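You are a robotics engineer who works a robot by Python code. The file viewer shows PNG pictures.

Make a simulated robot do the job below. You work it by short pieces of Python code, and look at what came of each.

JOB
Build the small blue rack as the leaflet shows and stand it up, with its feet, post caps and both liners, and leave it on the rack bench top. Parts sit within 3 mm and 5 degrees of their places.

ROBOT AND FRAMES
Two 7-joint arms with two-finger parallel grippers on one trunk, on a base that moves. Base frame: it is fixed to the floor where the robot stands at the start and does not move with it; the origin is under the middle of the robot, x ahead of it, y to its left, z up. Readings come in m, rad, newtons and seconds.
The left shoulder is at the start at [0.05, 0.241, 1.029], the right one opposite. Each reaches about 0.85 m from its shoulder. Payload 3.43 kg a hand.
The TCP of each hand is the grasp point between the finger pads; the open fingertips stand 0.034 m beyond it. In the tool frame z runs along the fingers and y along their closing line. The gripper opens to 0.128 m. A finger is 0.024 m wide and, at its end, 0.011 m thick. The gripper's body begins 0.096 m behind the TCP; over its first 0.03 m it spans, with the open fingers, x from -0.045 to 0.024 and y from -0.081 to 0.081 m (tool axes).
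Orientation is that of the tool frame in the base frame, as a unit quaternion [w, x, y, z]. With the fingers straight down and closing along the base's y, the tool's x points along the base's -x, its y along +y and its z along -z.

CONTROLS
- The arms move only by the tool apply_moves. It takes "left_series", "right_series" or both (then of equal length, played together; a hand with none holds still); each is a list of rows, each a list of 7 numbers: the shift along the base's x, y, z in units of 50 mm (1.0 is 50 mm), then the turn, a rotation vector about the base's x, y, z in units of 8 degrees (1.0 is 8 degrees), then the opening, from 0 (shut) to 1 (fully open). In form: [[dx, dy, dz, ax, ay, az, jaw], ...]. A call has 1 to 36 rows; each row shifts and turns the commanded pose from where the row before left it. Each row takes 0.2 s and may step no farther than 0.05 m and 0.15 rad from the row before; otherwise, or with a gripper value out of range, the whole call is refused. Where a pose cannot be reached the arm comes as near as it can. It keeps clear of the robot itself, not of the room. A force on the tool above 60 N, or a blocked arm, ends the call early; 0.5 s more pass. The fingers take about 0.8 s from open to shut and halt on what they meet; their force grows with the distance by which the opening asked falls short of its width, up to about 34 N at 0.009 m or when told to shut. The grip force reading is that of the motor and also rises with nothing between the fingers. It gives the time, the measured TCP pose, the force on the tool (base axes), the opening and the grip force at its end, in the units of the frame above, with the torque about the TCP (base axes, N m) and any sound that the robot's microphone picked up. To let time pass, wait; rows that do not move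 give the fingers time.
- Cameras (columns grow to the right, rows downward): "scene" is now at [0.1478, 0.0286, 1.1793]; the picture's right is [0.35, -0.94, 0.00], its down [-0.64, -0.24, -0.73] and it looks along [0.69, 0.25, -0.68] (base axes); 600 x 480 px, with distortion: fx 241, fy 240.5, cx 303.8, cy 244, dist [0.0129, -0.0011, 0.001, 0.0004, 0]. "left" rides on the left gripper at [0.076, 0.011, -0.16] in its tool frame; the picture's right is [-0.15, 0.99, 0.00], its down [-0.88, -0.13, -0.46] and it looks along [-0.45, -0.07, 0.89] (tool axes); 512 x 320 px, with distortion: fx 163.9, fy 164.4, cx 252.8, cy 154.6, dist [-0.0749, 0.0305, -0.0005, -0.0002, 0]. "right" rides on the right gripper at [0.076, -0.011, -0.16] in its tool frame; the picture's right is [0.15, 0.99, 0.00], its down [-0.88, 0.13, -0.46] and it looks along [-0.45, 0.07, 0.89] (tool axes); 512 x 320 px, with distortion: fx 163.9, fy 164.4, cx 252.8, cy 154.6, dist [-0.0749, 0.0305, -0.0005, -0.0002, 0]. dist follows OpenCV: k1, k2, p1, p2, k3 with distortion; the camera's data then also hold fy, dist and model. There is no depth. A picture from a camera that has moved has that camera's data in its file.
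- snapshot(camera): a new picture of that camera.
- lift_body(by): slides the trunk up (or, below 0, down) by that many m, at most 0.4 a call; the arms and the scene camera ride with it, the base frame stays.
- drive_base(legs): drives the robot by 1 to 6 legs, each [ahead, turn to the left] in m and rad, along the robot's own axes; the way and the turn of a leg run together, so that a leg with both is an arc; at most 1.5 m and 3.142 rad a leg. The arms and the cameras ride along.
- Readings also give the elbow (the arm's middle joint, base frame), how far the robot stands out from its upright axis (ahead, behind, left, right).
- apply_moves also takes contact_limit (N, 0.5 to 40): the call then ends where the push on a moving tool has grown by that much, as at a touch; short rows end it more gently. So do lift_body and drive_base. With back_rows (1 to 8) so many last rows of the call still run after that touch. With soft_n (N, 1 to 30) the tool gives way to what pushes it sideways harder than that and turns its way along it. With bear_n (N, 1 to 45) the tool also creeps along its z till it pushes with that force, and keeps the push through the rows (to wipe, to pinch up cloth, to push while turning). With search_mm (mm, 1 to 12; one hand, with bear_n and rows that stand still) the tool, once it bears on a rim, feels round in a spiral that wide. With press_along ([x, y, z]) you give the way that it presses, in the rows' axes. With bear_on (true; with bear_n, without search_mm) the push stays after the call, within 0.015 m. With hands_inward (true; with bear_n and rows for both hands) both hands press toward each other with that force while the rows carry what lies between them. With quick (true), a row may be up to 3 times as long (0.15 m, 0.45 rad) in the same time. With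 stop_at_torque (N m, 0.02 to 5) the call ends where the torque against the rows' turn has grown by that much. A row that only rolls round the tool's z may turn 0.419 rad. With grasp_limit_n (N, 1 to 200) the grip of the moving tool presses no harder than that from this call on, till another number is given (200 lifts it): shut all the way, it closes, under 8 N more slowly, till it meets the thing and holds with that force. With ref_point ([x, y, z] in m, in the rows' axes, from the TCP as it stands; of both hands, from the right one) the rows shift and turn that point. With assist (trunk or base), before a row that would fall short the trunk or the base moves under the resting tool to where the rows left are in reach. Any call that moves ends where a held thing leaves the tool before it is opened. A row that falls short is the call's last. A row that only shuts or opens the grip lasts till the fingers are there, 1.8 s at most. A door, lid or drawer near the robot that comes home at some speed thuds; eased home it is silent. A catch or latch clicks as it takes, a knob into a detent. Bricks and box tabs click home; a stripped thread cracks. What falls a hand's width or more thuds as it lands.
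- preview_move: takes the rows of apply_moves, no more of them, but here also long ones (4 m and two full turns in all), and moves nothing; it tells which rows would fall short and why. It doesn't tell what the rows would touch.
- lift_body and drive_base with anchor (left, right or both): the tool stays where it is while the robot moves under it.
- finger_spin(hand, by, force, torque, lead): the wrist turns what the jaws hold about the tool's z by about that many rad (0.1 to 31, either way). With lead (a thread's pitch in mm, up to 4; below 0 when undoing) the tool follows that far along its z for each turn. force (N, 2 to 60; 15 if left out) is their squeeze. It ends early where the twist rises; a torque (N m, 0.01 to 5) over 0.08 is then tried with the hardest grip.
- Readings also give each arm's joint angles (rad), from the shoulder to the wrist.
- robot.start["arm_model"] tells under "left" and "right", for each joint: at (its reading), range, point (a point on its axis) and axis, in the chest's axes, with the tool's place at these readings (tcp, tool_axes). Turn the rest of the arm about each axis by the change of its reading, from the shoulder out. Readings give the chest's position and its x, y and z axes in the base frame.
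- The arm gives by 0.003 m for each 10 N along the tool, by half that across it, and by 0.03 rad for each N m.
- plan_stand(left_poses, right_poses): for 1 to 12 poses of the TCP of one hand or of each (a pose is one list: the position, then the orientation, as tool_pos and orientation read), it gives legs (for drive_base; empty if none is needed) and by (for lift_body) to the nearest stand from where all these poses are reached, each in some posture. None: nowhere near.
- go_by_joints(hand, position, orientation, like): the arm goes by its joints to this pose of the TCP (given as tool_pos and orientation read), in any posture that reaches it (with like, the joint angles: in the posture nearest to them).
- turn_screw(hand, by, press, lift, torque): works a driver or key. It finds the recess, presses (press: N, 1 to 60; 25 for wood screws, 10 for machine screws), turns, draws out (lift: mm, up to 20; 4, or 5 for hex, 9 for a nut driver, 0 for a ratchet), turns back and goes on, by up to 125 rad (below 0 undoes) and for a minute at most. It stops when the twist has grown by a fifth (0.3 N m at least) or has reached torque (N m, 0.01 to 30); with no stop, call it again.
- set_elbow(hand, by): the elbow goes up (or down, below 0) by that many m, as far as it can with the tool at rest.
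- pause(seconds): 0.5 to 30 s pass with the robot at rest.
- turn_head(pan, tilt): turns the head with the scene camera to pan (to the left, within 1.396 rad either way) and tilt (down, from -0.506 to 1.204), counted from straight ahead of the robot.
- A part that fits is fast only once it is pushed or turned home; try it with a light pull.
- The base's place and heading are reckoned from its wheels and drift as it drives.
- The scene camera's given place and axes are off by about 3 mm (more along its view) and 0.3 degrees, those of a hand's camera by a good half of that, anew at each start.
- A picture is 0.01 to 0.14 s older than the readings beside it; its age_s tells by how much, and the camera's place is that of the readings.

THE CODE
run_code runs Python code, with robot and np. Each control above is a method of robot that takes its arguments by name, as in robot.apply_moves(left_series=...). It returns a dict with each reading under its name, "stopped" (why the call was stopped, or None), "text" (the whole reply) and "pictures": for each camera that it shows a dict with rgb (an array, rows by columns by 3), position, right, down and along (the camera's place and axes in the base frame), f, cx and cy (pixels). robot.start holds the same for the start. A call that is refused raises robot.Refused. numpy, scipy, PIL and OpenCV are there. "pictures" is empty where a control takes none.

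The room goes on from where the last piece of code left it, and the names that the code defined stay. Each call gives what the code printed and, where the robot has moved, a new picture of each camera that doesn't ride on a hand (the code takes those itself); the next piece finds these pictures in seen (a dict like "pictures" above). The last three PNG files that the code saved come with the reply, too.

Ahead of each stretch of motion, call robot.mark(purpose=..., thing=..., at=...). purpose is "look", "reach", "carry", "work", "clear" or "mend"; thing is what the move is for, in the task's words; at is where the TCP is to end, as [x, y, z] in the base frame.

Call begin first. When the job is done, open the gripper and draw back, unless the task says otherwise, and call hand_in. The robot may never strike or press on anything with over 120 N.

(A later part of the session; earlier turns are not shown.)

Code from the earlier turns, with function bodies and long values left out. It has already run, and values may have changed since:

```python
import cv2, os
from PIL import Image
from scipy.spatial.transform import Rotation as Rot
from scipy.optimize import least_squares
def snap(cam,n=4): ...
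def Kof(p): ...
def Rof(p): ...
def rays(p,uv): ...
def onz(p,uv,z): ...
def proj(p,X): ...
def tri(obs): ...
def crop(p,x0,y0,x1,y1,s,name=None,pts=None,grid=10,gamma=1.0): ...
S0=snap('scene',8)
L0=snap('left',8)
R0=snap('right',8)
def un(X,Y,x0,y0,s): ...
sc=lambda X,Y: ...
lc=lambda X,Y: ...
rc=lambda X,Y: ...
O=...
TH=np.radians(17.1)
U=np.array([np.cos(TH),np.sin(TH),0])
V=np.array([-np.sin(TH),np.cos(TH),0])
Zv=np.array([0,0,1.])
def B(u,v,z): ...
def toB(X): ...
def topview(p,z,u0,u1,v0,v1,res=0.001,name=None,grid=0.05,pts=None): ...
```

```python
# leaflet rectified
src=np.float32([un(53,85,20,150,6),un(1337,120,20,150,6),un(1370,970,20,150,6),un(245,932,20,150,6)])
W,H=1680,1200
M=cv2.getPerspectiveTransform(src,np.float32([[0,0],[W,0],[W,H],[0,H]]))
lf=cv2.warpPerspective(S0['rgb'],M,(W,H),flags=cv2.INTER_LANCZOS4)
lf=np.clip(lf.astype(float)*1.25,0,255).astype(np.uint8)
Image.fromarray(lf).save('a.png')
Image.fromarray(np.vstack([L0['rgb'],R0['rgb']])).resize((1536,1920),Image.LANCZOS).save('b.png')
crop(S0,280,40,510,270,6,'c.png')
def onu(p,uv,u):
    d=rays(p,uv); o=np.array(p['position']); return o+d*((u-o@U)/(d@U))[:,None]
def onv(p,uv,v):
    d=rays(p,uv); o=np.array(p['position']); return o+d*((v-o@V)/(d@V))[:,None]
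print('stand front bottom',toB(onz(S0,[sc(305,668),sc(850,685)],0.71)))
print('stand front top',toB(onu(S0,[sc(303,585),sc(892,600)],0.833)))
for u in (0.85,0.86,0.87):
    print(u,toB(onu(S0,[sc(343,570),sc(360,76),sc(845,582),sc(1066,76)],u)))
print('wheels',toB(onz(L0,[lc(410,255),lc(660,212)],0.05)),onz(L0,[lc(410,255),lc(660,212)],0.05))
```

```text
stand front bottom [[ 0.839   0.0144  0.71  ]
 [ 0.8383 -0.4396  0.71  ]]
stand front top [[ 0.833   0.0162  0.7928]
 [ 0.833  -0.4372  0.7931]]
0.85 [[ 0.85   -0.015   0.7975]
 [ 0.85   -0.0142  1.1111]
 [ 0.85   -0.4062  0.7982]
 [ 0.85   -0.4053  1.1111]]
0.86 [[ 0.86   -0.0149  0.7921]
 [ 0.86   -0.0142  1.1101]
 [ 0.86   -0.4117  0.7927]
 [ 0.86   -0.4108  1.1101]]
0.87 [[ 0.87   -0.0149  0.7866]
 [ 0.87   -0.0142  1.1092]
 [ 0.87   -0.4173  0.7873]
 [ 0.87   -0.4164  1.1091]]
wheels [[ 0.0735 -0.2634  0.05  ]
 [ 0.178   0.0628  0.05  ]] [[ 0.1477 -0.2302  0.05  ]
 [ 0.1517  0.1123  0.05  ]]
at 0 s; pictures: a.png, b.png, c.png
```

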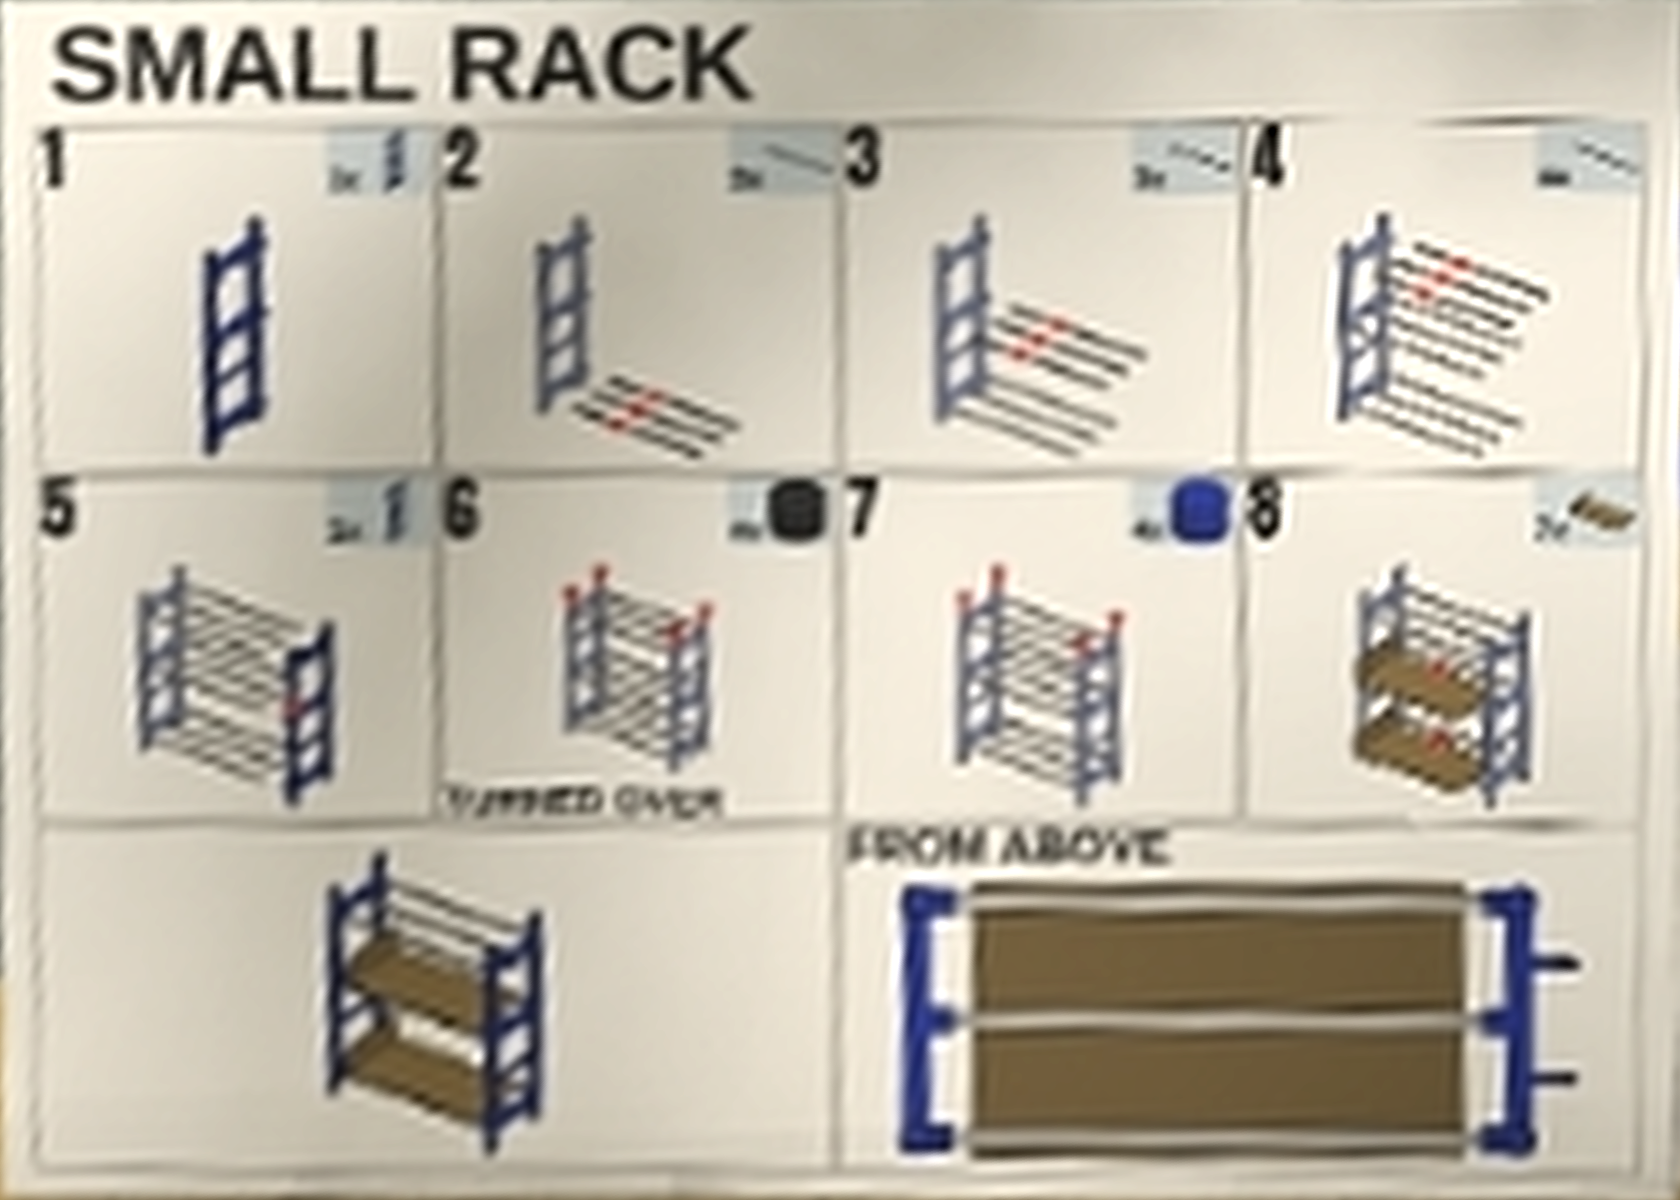

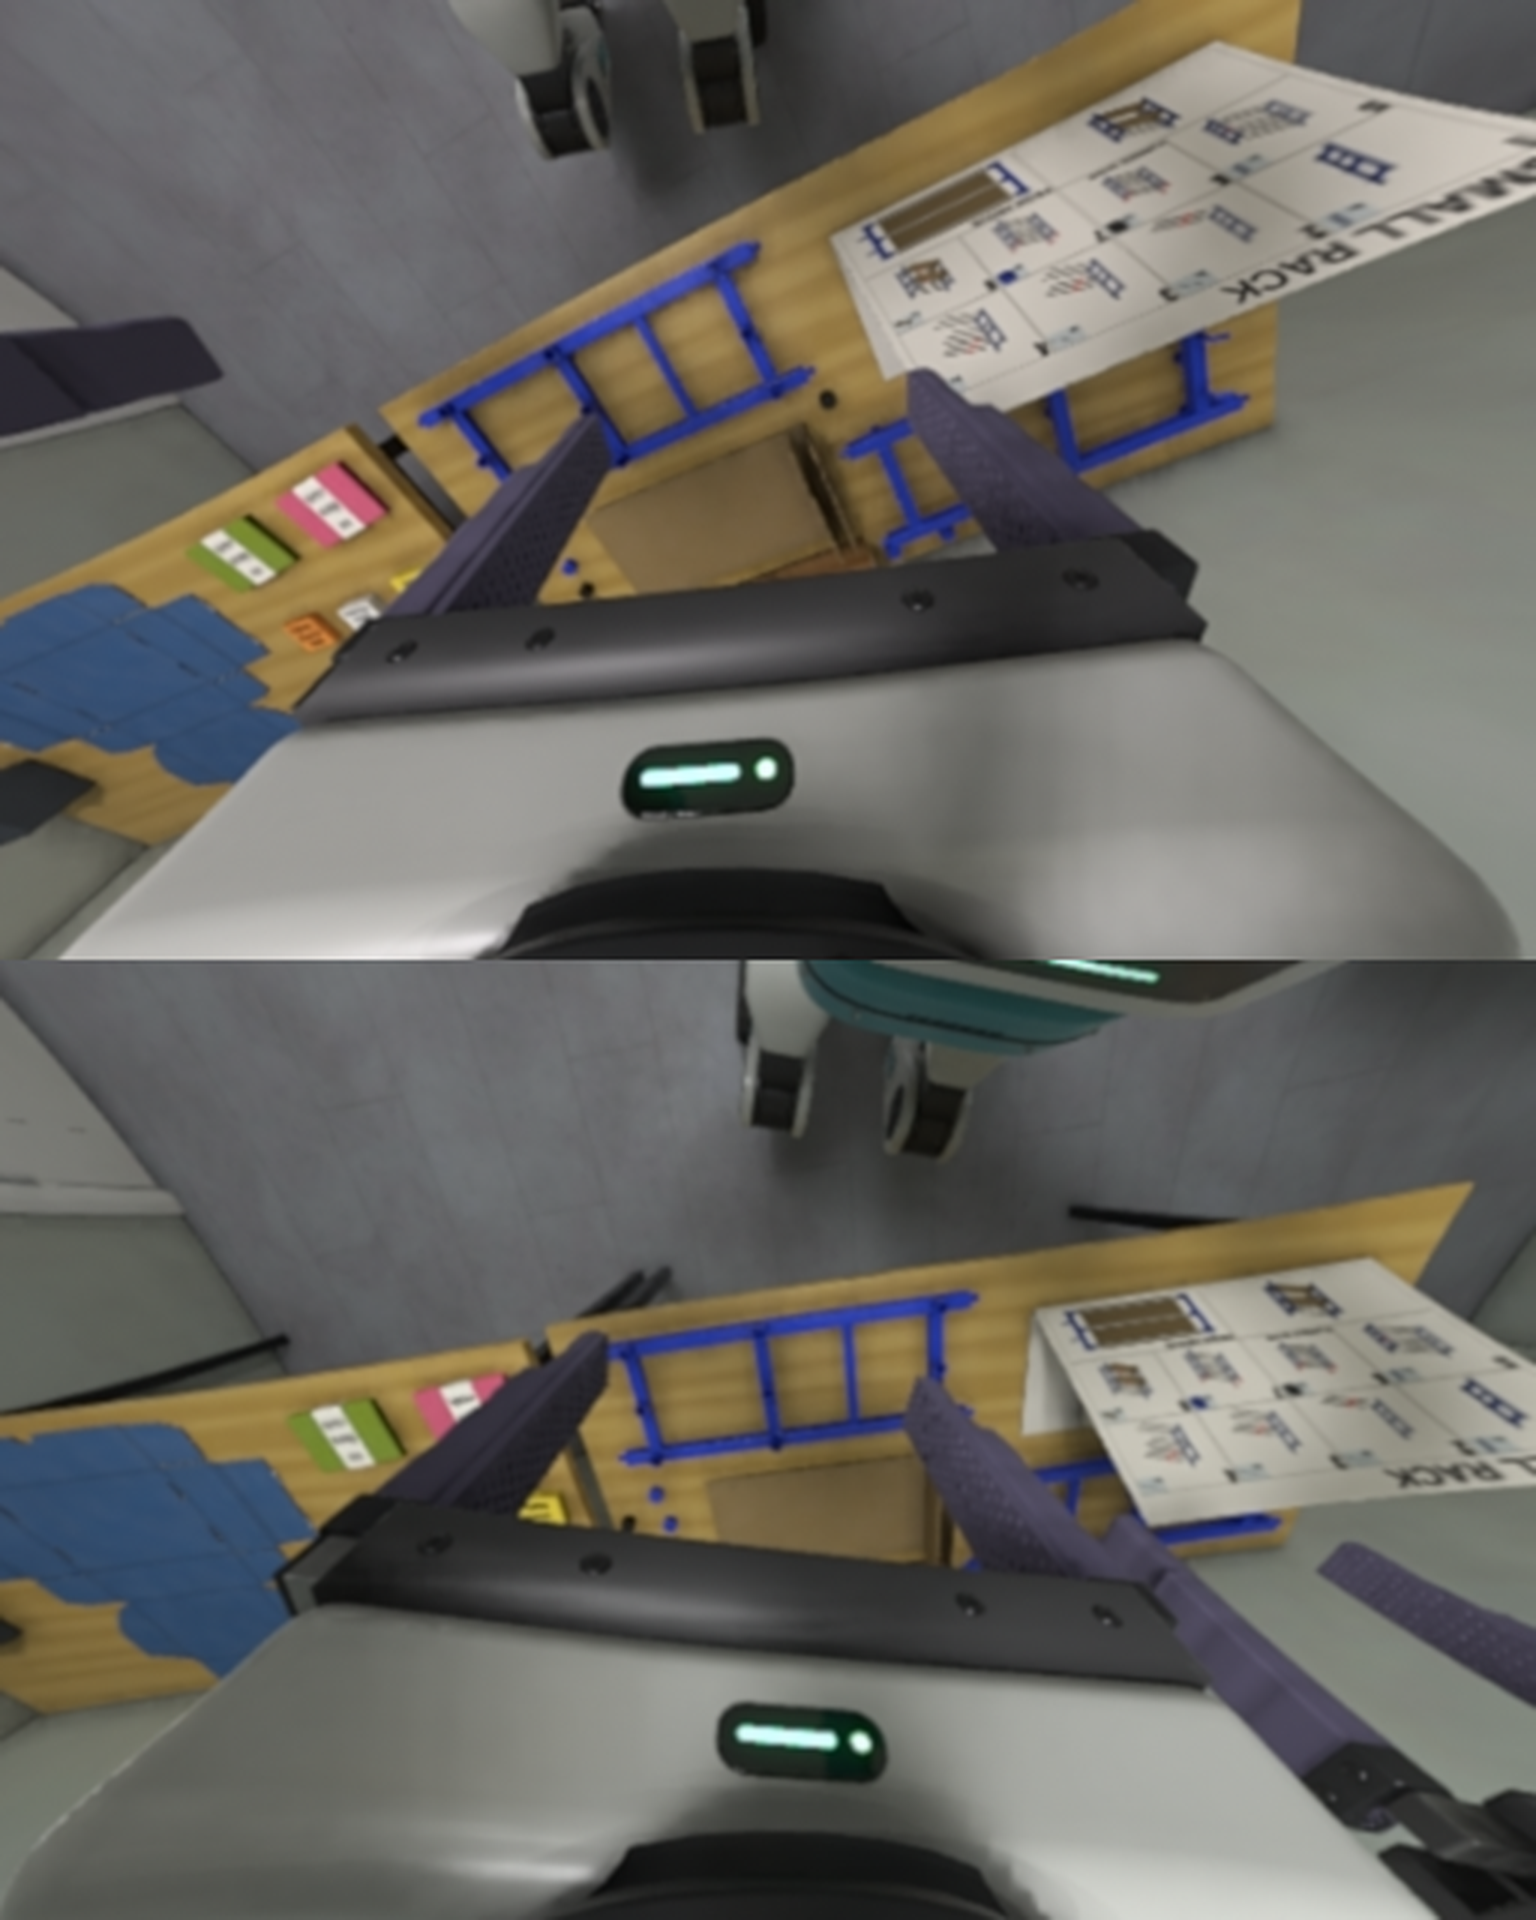

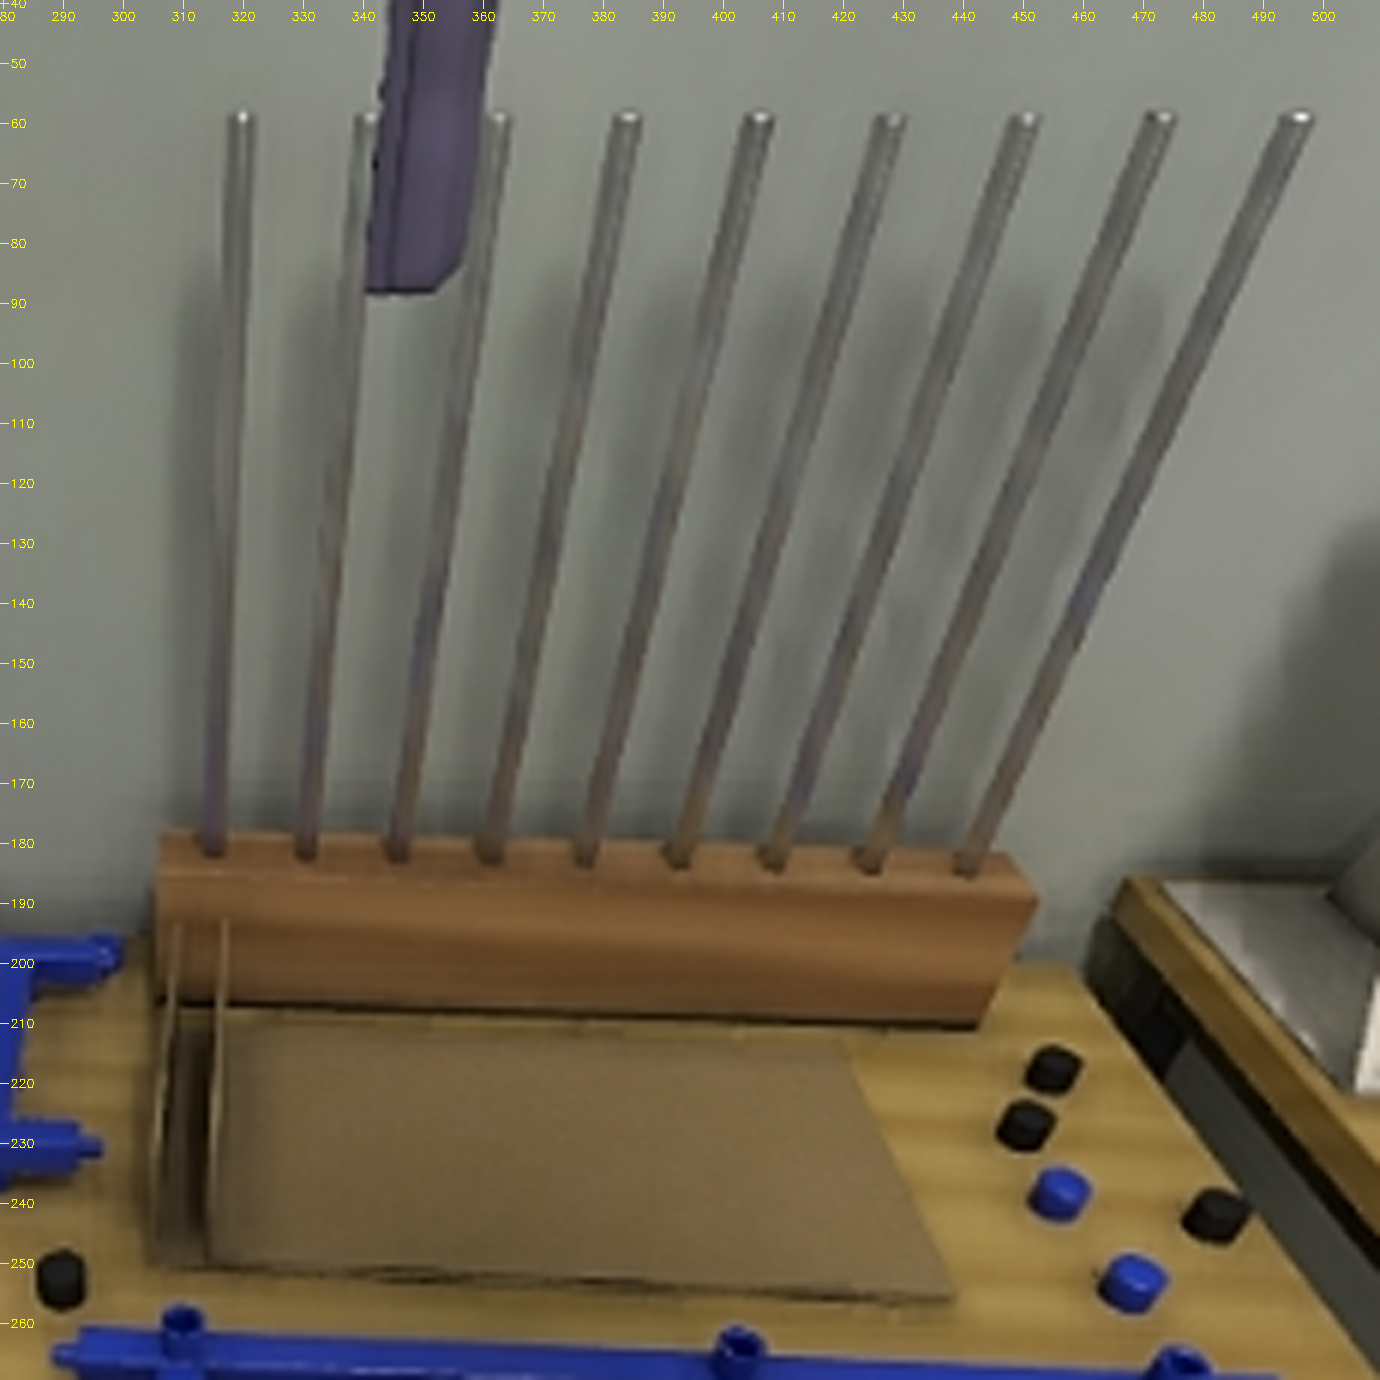

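```python
AM=robot.start['arm_model']
def fk(h,q):
    m=AM[h]; R=np.eye(3); t=np.zeros(3); pts=[]
    for i in range(7):
        p=np.array(m['point'][i]); a=np.array(m['axis'][i]); a=a/np.linalg.norm(a)
        pts.append(R@p+t)
        Ri=Rot.from_rotvec(a*(q[i]-m['at'][i])).as_matrix()
        t=R@(p-Ri@p)+t; R=R@Ri
    T=np.array(m['tool_axes']).T
    return R@np.array(m['tcp'])+t, R@T, np.array(pts)
def q2R(q): return Rot.from_quat([q[1],q[2],q[3],q[0]]).as_matrix()
def R2q(R): x=Rot.from_matrix(R).as_quat(); return [x[3],x[0],x[1],x[2]]
ST=dict(robot.start)
def upd(r):
    for k,v in r.items():
        if k not in('pictures',): ST[k]=v
    return r
def pose(h): return np.array(ST[h+'_tool_pos']),q2R(ST[h+'_orientation'])
def Rz(a): return Rot.from_rotvec([0,0,np.radians(a)]).as_matrix()
RB=np.array([U,V,Zv]).T
def tool(yaw,pitch,roll=0):
    # bench axes; pitch 90 = fingers down, camera on the robot's side / underneath; yaw to the left
    p=np.radians(pitch); z=np.array([np.cos(p),0,-np.sin(p)]); y=np.array([0,1.,0]); x=np.cross(y,z)
    return RB@Rz(yaw)@np.array([x,y,z]).T@Rz(roll)
print(tool(-17.1,90))
def ik(h,P,R,q0,chest=None,w=0.02,qn=None):
    cp,cR=chest if chest else (np.array(ST['chest position']),np.array(ST['chest axes']).T)
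    Pc=cR.T@(P-cp); Rc=cR.T@R; rg=np.array(AM[h]['range']); q0=np.clip(q0,rg[:,0]+1e-3,rg[:,1]-1e-3)
    qn=q0 if qn is None else qn
    def f(q):
        p,r,_=fk(h,q); return np.r_[(p-Pc)*10,Rot.from_matrix(r@Rc.T).as_rotvec()*3,w*(q-qn)]
    s=least_squares(f,q0,bounds=(rg[:,0],rg[:,1]))
    p,r,pts=fk(h,s.x)
    return s.x,np.linalg.norm(p-Pc),np.linalg.norm(Rot.from_matrix(r@Rc.T).as_rotvec()),pts@cR.T+cp
for h in('left','right'):
    p,r,pts=fk(h,np.zeros(7)); print(h,p,r,pts)
    print(fk(h,ST[h+'_joint angles'])[0]+ST['chest position'],ST[h+'_tool_pos'])
JAW={'left':1.0,'right':1.0}
from scipy.spatial.transform import Slerp
def path(h,wps,step=0.04,astep=0.13,blend=0.04,start=None,ease=True,n=None):
    """wps: (pos,R,jaw). Returns list of (pos,R,jaw) per row, corners rounded, eased at both ends."""
    p0,R0=start if start else pose(h)
    W=[(p0,R0,JAW[h])]
    for w in wps: W.append((W[-1][0] if w[0] is None else np.array(w[0],float),W[-1][1] if w[1] is None else w[1],W[-1][2] if w[2] is None else w[2]))
    P=[];Q=[];J=[];ds=0.05
    for a,b in zip(W[:-1],W[1:]):
        rv=Rot.from_matrix(b[1]@a[1].T).as_rotvec()
        L=max(np.linalg.norm(b[0]-a[0])/step,np.linalg.norm(rv)/astep,0.3); m=max(2,int(np.ceil(L/ds)))
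        for s in np.arange(m)/m:
            P.append(a[0]+s*(b[0]-a[0])); Q.append((Rot.from_rotvec(rv*s)*Rot.from_matrix(a[1])).as_quat()); J.append(a[2]+s*(b[2]-a[2]))
    P.append(W[-1][0]);Q.append(Rot.from_matrix(W[-1][1]).as_quat());J.append(W[-1][2])
    P=np.array(P);Q=np.array(Q);J=np.array(J)
    for i in range(1,len(Q)):
        if Q[i]@Q[i-1]<0: Q[i]*=-1
    k=int(blend/step/ds)
    if k>0 and len(wps)>1:
        N=len(P); P2=P.copy();Q2=Q.copy()
        for i in range(N):
            kk=min(k,i,N-1-i); P2[i]=P[i-kk:i+kk+1].mean(0); Q2[i]=Q[i-kk:i+kk+1].mean(0)
        P,Q=P2,Q2/np.linalg.norm(Q2,axis=1,keepdims=True)
    L=(len(P)-1)*ds
    if ease:
        nn=n or max(1,int(np.ceil(L+1.6))); wv=np.ones(nn)
        if nn>=5: wv[0]=wv[-1]=0.45; wv[1]=wv[-2]=0.8
        elif nn>=3: wv[0]=wv[-1]=0.55
    else: nn=n or max(1,int(np.ceil(L))); wv=np.ones(nn)
    s=np.cumsum(wv)/wv.sum()*(len(P)-1); out=[]
    for x in s:
        i=min(int(x),len(P)-2); f=x-i; q=Q[i]*(1-f)+Q[i+1]*f
        out.append((P[i]*(1-f)+P[i+1]*f,Rot.from_quat(q/np.linalg.norm(q)).as_matrix(),float(J[i]*(1-f)+J[i+1]*f)))
    return out
def rows_of(h,pl,start=None):
    p,R=start if start else pose(h); rows=[]
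    for P,Rn,j in pl:
        rows.append([*((P-p)/0.05),*(Rot.from_matrix(Rn@R.T).as_rotvec()/np.radians(8)),min(1,max(0,j))]); p,R=P,Rn
    return [[float(x) for x in r] for r in rows]
def rep(r,hs=('left','right')):
    if r.get('stopped'): print('STOPPED',r['stopped'])
    for h in hs:
        print(h,'B',toB(ST[h+'_tool_pos']),'F',np.round(toB(ST[h+'_ft_force']),1),'T',np.round(toB(ST[h+'_ft_torque']),2),'w',ST[h+'_gripper_width'],'g',ST[h+'_finger_force'],'elb',np.round(toB(ST[h+'_elbow']),3),'q',np.round(ST[h+'_joint angles'],2))
    known=('time_s','left_','right_','trunk travel','robot x','stands out','chest ','head pan')
    ex=[l for l in r['text'].split('\n') if l.strip() and not l.startswith(known)]
    print('t',ST['time_s'],'chest z',ST['chest position'][2],ex if ex else '')
def run(d,quiet=False,**kw):
    """d: hand -> list of poses"""
    R={h:rows_of(h,pl) for h,pl in d.items()}; n=max(len(x) for x in R.values())
    for h in R: R[h]+= [[0,0,0,0,0,0,R[h][-1][6]]]*(n-len(R[h]))
    nch=int(np.ceil(n/36)); cs=int(np.ceil(n/nch))
    for i in range(0,n,cs):
        r=upd(robot.apply_moves(**{h+'_series':R[h][i:i+cs] for h in R},**kw))
        for h in R: JAW[h]=R[h][min(n,i+cs)-1][6]
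        if r['stopped']: break
    if not quiet or r['stopped']: rep(r,tuple(d))
    return r
def go(h,wps,step=0.04,astep=0.13,blend=0.04,ease=True,quiet=False,**kw):
    return run({h:path(h,wps,step,astep,blend,ease=ease)},quiet=quiet,**kw)
def grip(h,j,**kw):
    r=upd(robot.apply_moves(**{h+'_series':[[0,0,0,0,0,0,j]]},**kw)); JAW[h]=j; rep(r,(h,)); return r
def prev(h,wps,**kw):
    pl=path(h,wps,**kw); 
    if len(pl)>36: pl=[pl[int(round(i))] for i in np.linspace(0,len(pl)-1,36)]
    r=robot.preview_move(**{h+'_series':rows_of(h,pl)}); print(len(pl),r['text'][:900]); return r
def mark(p,t,at): robot.mark(purpose=p,thing=t,at=[float(x) for x in at])
prev('right',[(B(0.48,-0.24,0.86),tool(0,90),0.45),(B(0.48,-0.24,0.748),None,None),(B(0.52,-0.24,0.86),None,None),(None,tool(-90,90),None),(None,tool(-180,90),None),(B(0.50,-0.233,0.748),None,None)])
```

```text
[[-1. -0.  0.]
 [-0.  1.  0.]
 [-0.  0. -1.]]
left [ 0.0501  0.241  -0.846 ] [[-1.  0. -0.]
 [ 0.  1.  0.]
 [ 0.  0. -1.]] [[ 0.05    0.1767  0.    ]
 [ 0.05    0.2411  0.    ]
 [ 0.0501  0.2411 -0.093 ]
 [ 0.07    0.2411 -0.31  ]
 [ 0.05    0.2411 -0.406 ]
 [ 0.0501  0.241  -0.61  ]
 [ 0.0502  0.241  -0.665 ]]
[0.4146 0.1488 1.1611] [0.4153, 0.1498, 1.1633]
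right [ 0.0499 -0.2411 -0.8459] [[-1.     -0.0001 -0.0001]
 [-0.0001  1.      0.0001]
 [ 0.0001  0.0001 -1.    ]] [[ 0.05   -0.1768  0.    ]
 [ 0.05   -0.2412  0.    ]
 [ 0.05   -0.2411 -0.0929]
 [ 0.0699 -0.2412 -0.31  ]
 [ 0.0499 -0.2411 -0.406 ]
 [ 0.0499 -0.2412 -0.6099]
 [ 0.0499 -0.2412 -0.6649]]
[ 0.3494 -0.1289  1.175 ] [0.3506, -0.1288, 1.1759]
36 every row is in reach
at 0 s; pictures: scene
```

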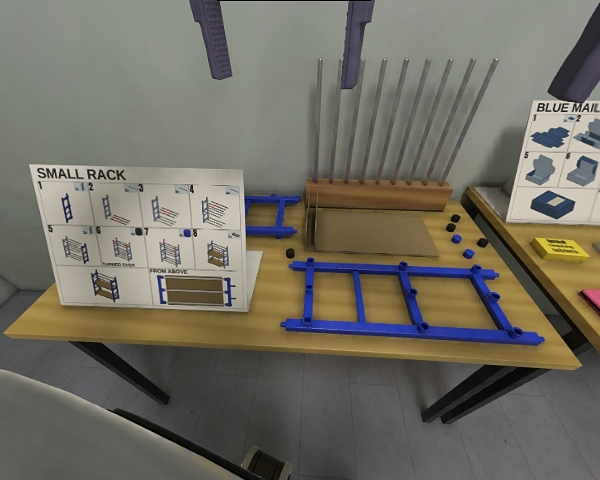

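```python
mark('reach','first side frame',B(0.455,-0.239,0.748))
go('right',[(B(0.43,-0.237,0.98),tool(0,90),0.6),(B(0.455,-0.239,0.82),None,0.4)])
R1=snap('right');S1=snap('scene')
crop(R1,0,0,512,230,3,'a.png',grid=20)
topview(R1,0.742,0.33,0.65,-0.53,0.1,0.0004,'b.png')
```

```text
right B [ 0.4548 -0.2387  0.8209] F [0.8 0.8 0.5] T [-0.01 -0.02  0.03] w 0.0507 g 0.1 elb [ 0.223 -0.415  1.116] q [ 1.9   0.36 -1.96  1.47 -1.23  1.35 -2.43]
t 2.9 chest z 1.028 ["right joints allow a turn about the tool's z of: [5.76, -0.524]"]
at 3 s; pictures: scene, a.png, b.png
```

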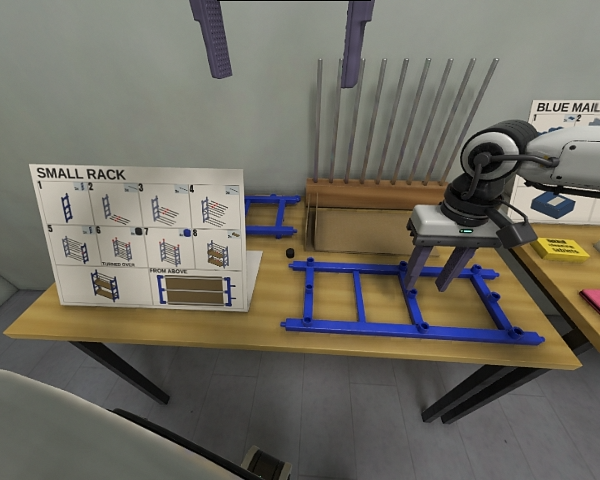

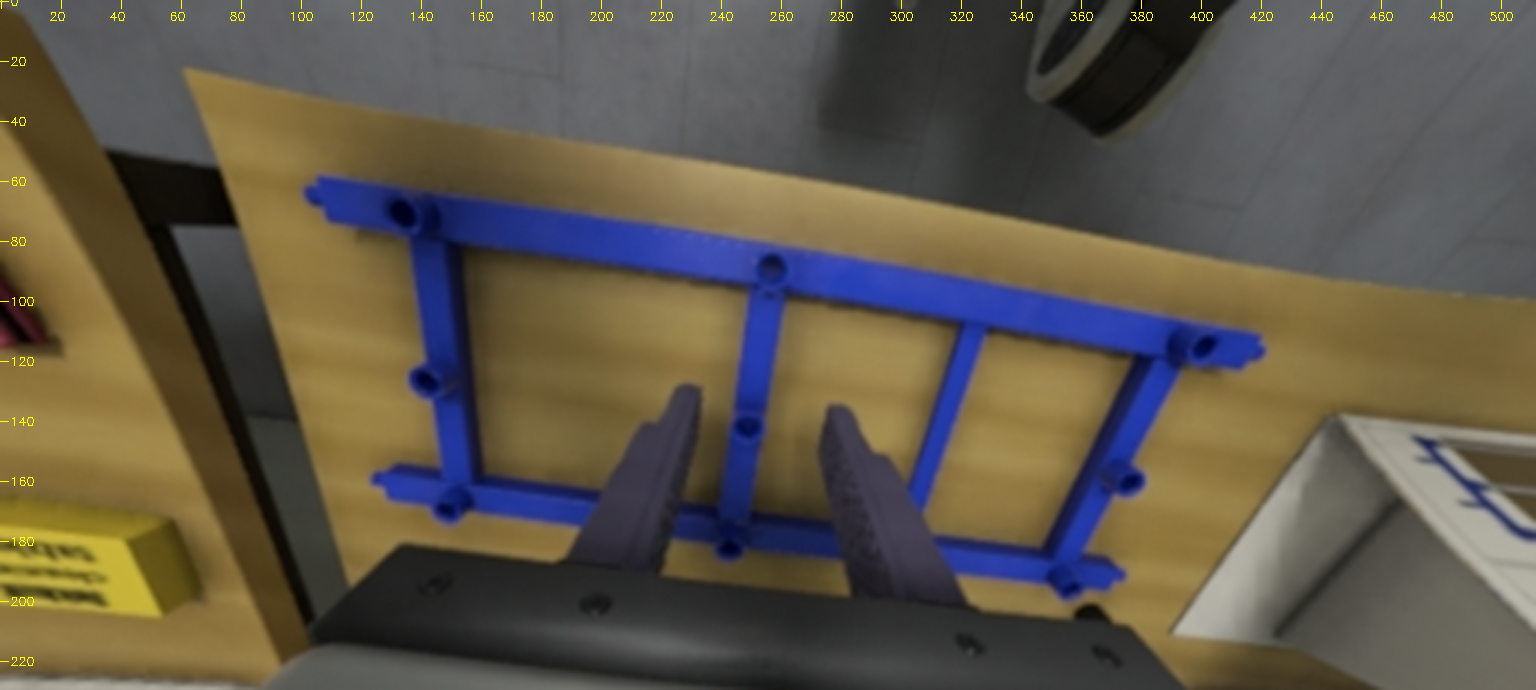

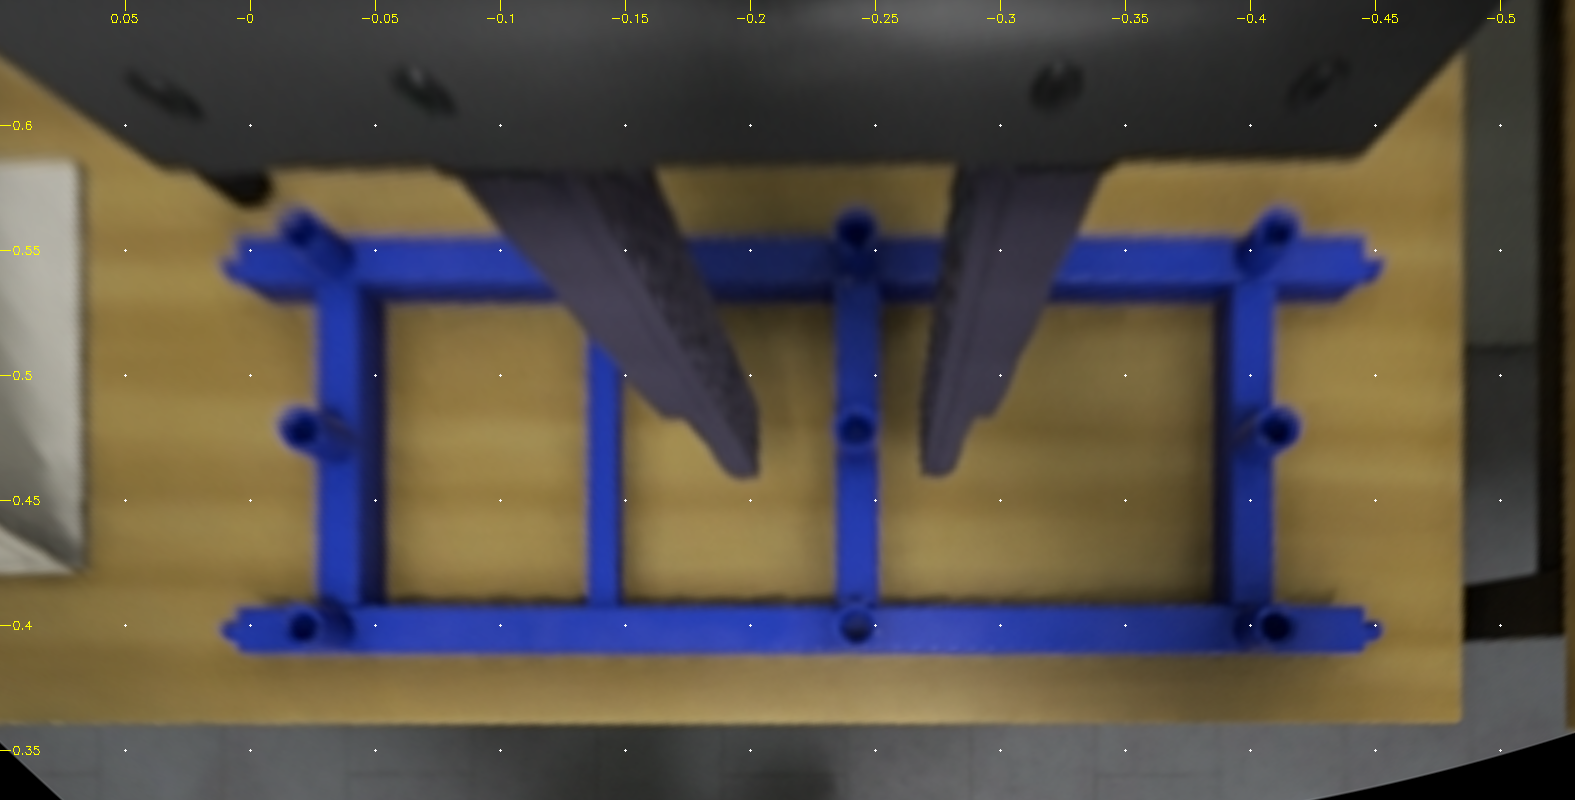

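```python
P,R=pose('right'); w=ST['right_gripper_width']
tp=[P+R@np.array(x) for x in ([0.012,w/2,0.034],[0.012,-w/2,0.034],[-0.012,w/2,0.034],[-0.012,-w/2,0.034],[0.024,0.081,-0.096],[0.024,-0.081,-0.096],[-0.045,0.081,-0.096],[0.076,-0.011,-0.16],[0,0,-0.236])]
crop(S1,390,110,600,350,6,'a.png',pts=proj(S1,tp))
crop(R1,90,40,270,200,9,'b.png',pts=proj(R1,tp[:4]))
crop(R1,240,60,440,210,8,'c.png',pts=proj(R1,tp[:4]))
```

```text
at 3 s; pictures: a.png, b.png, c.png
```

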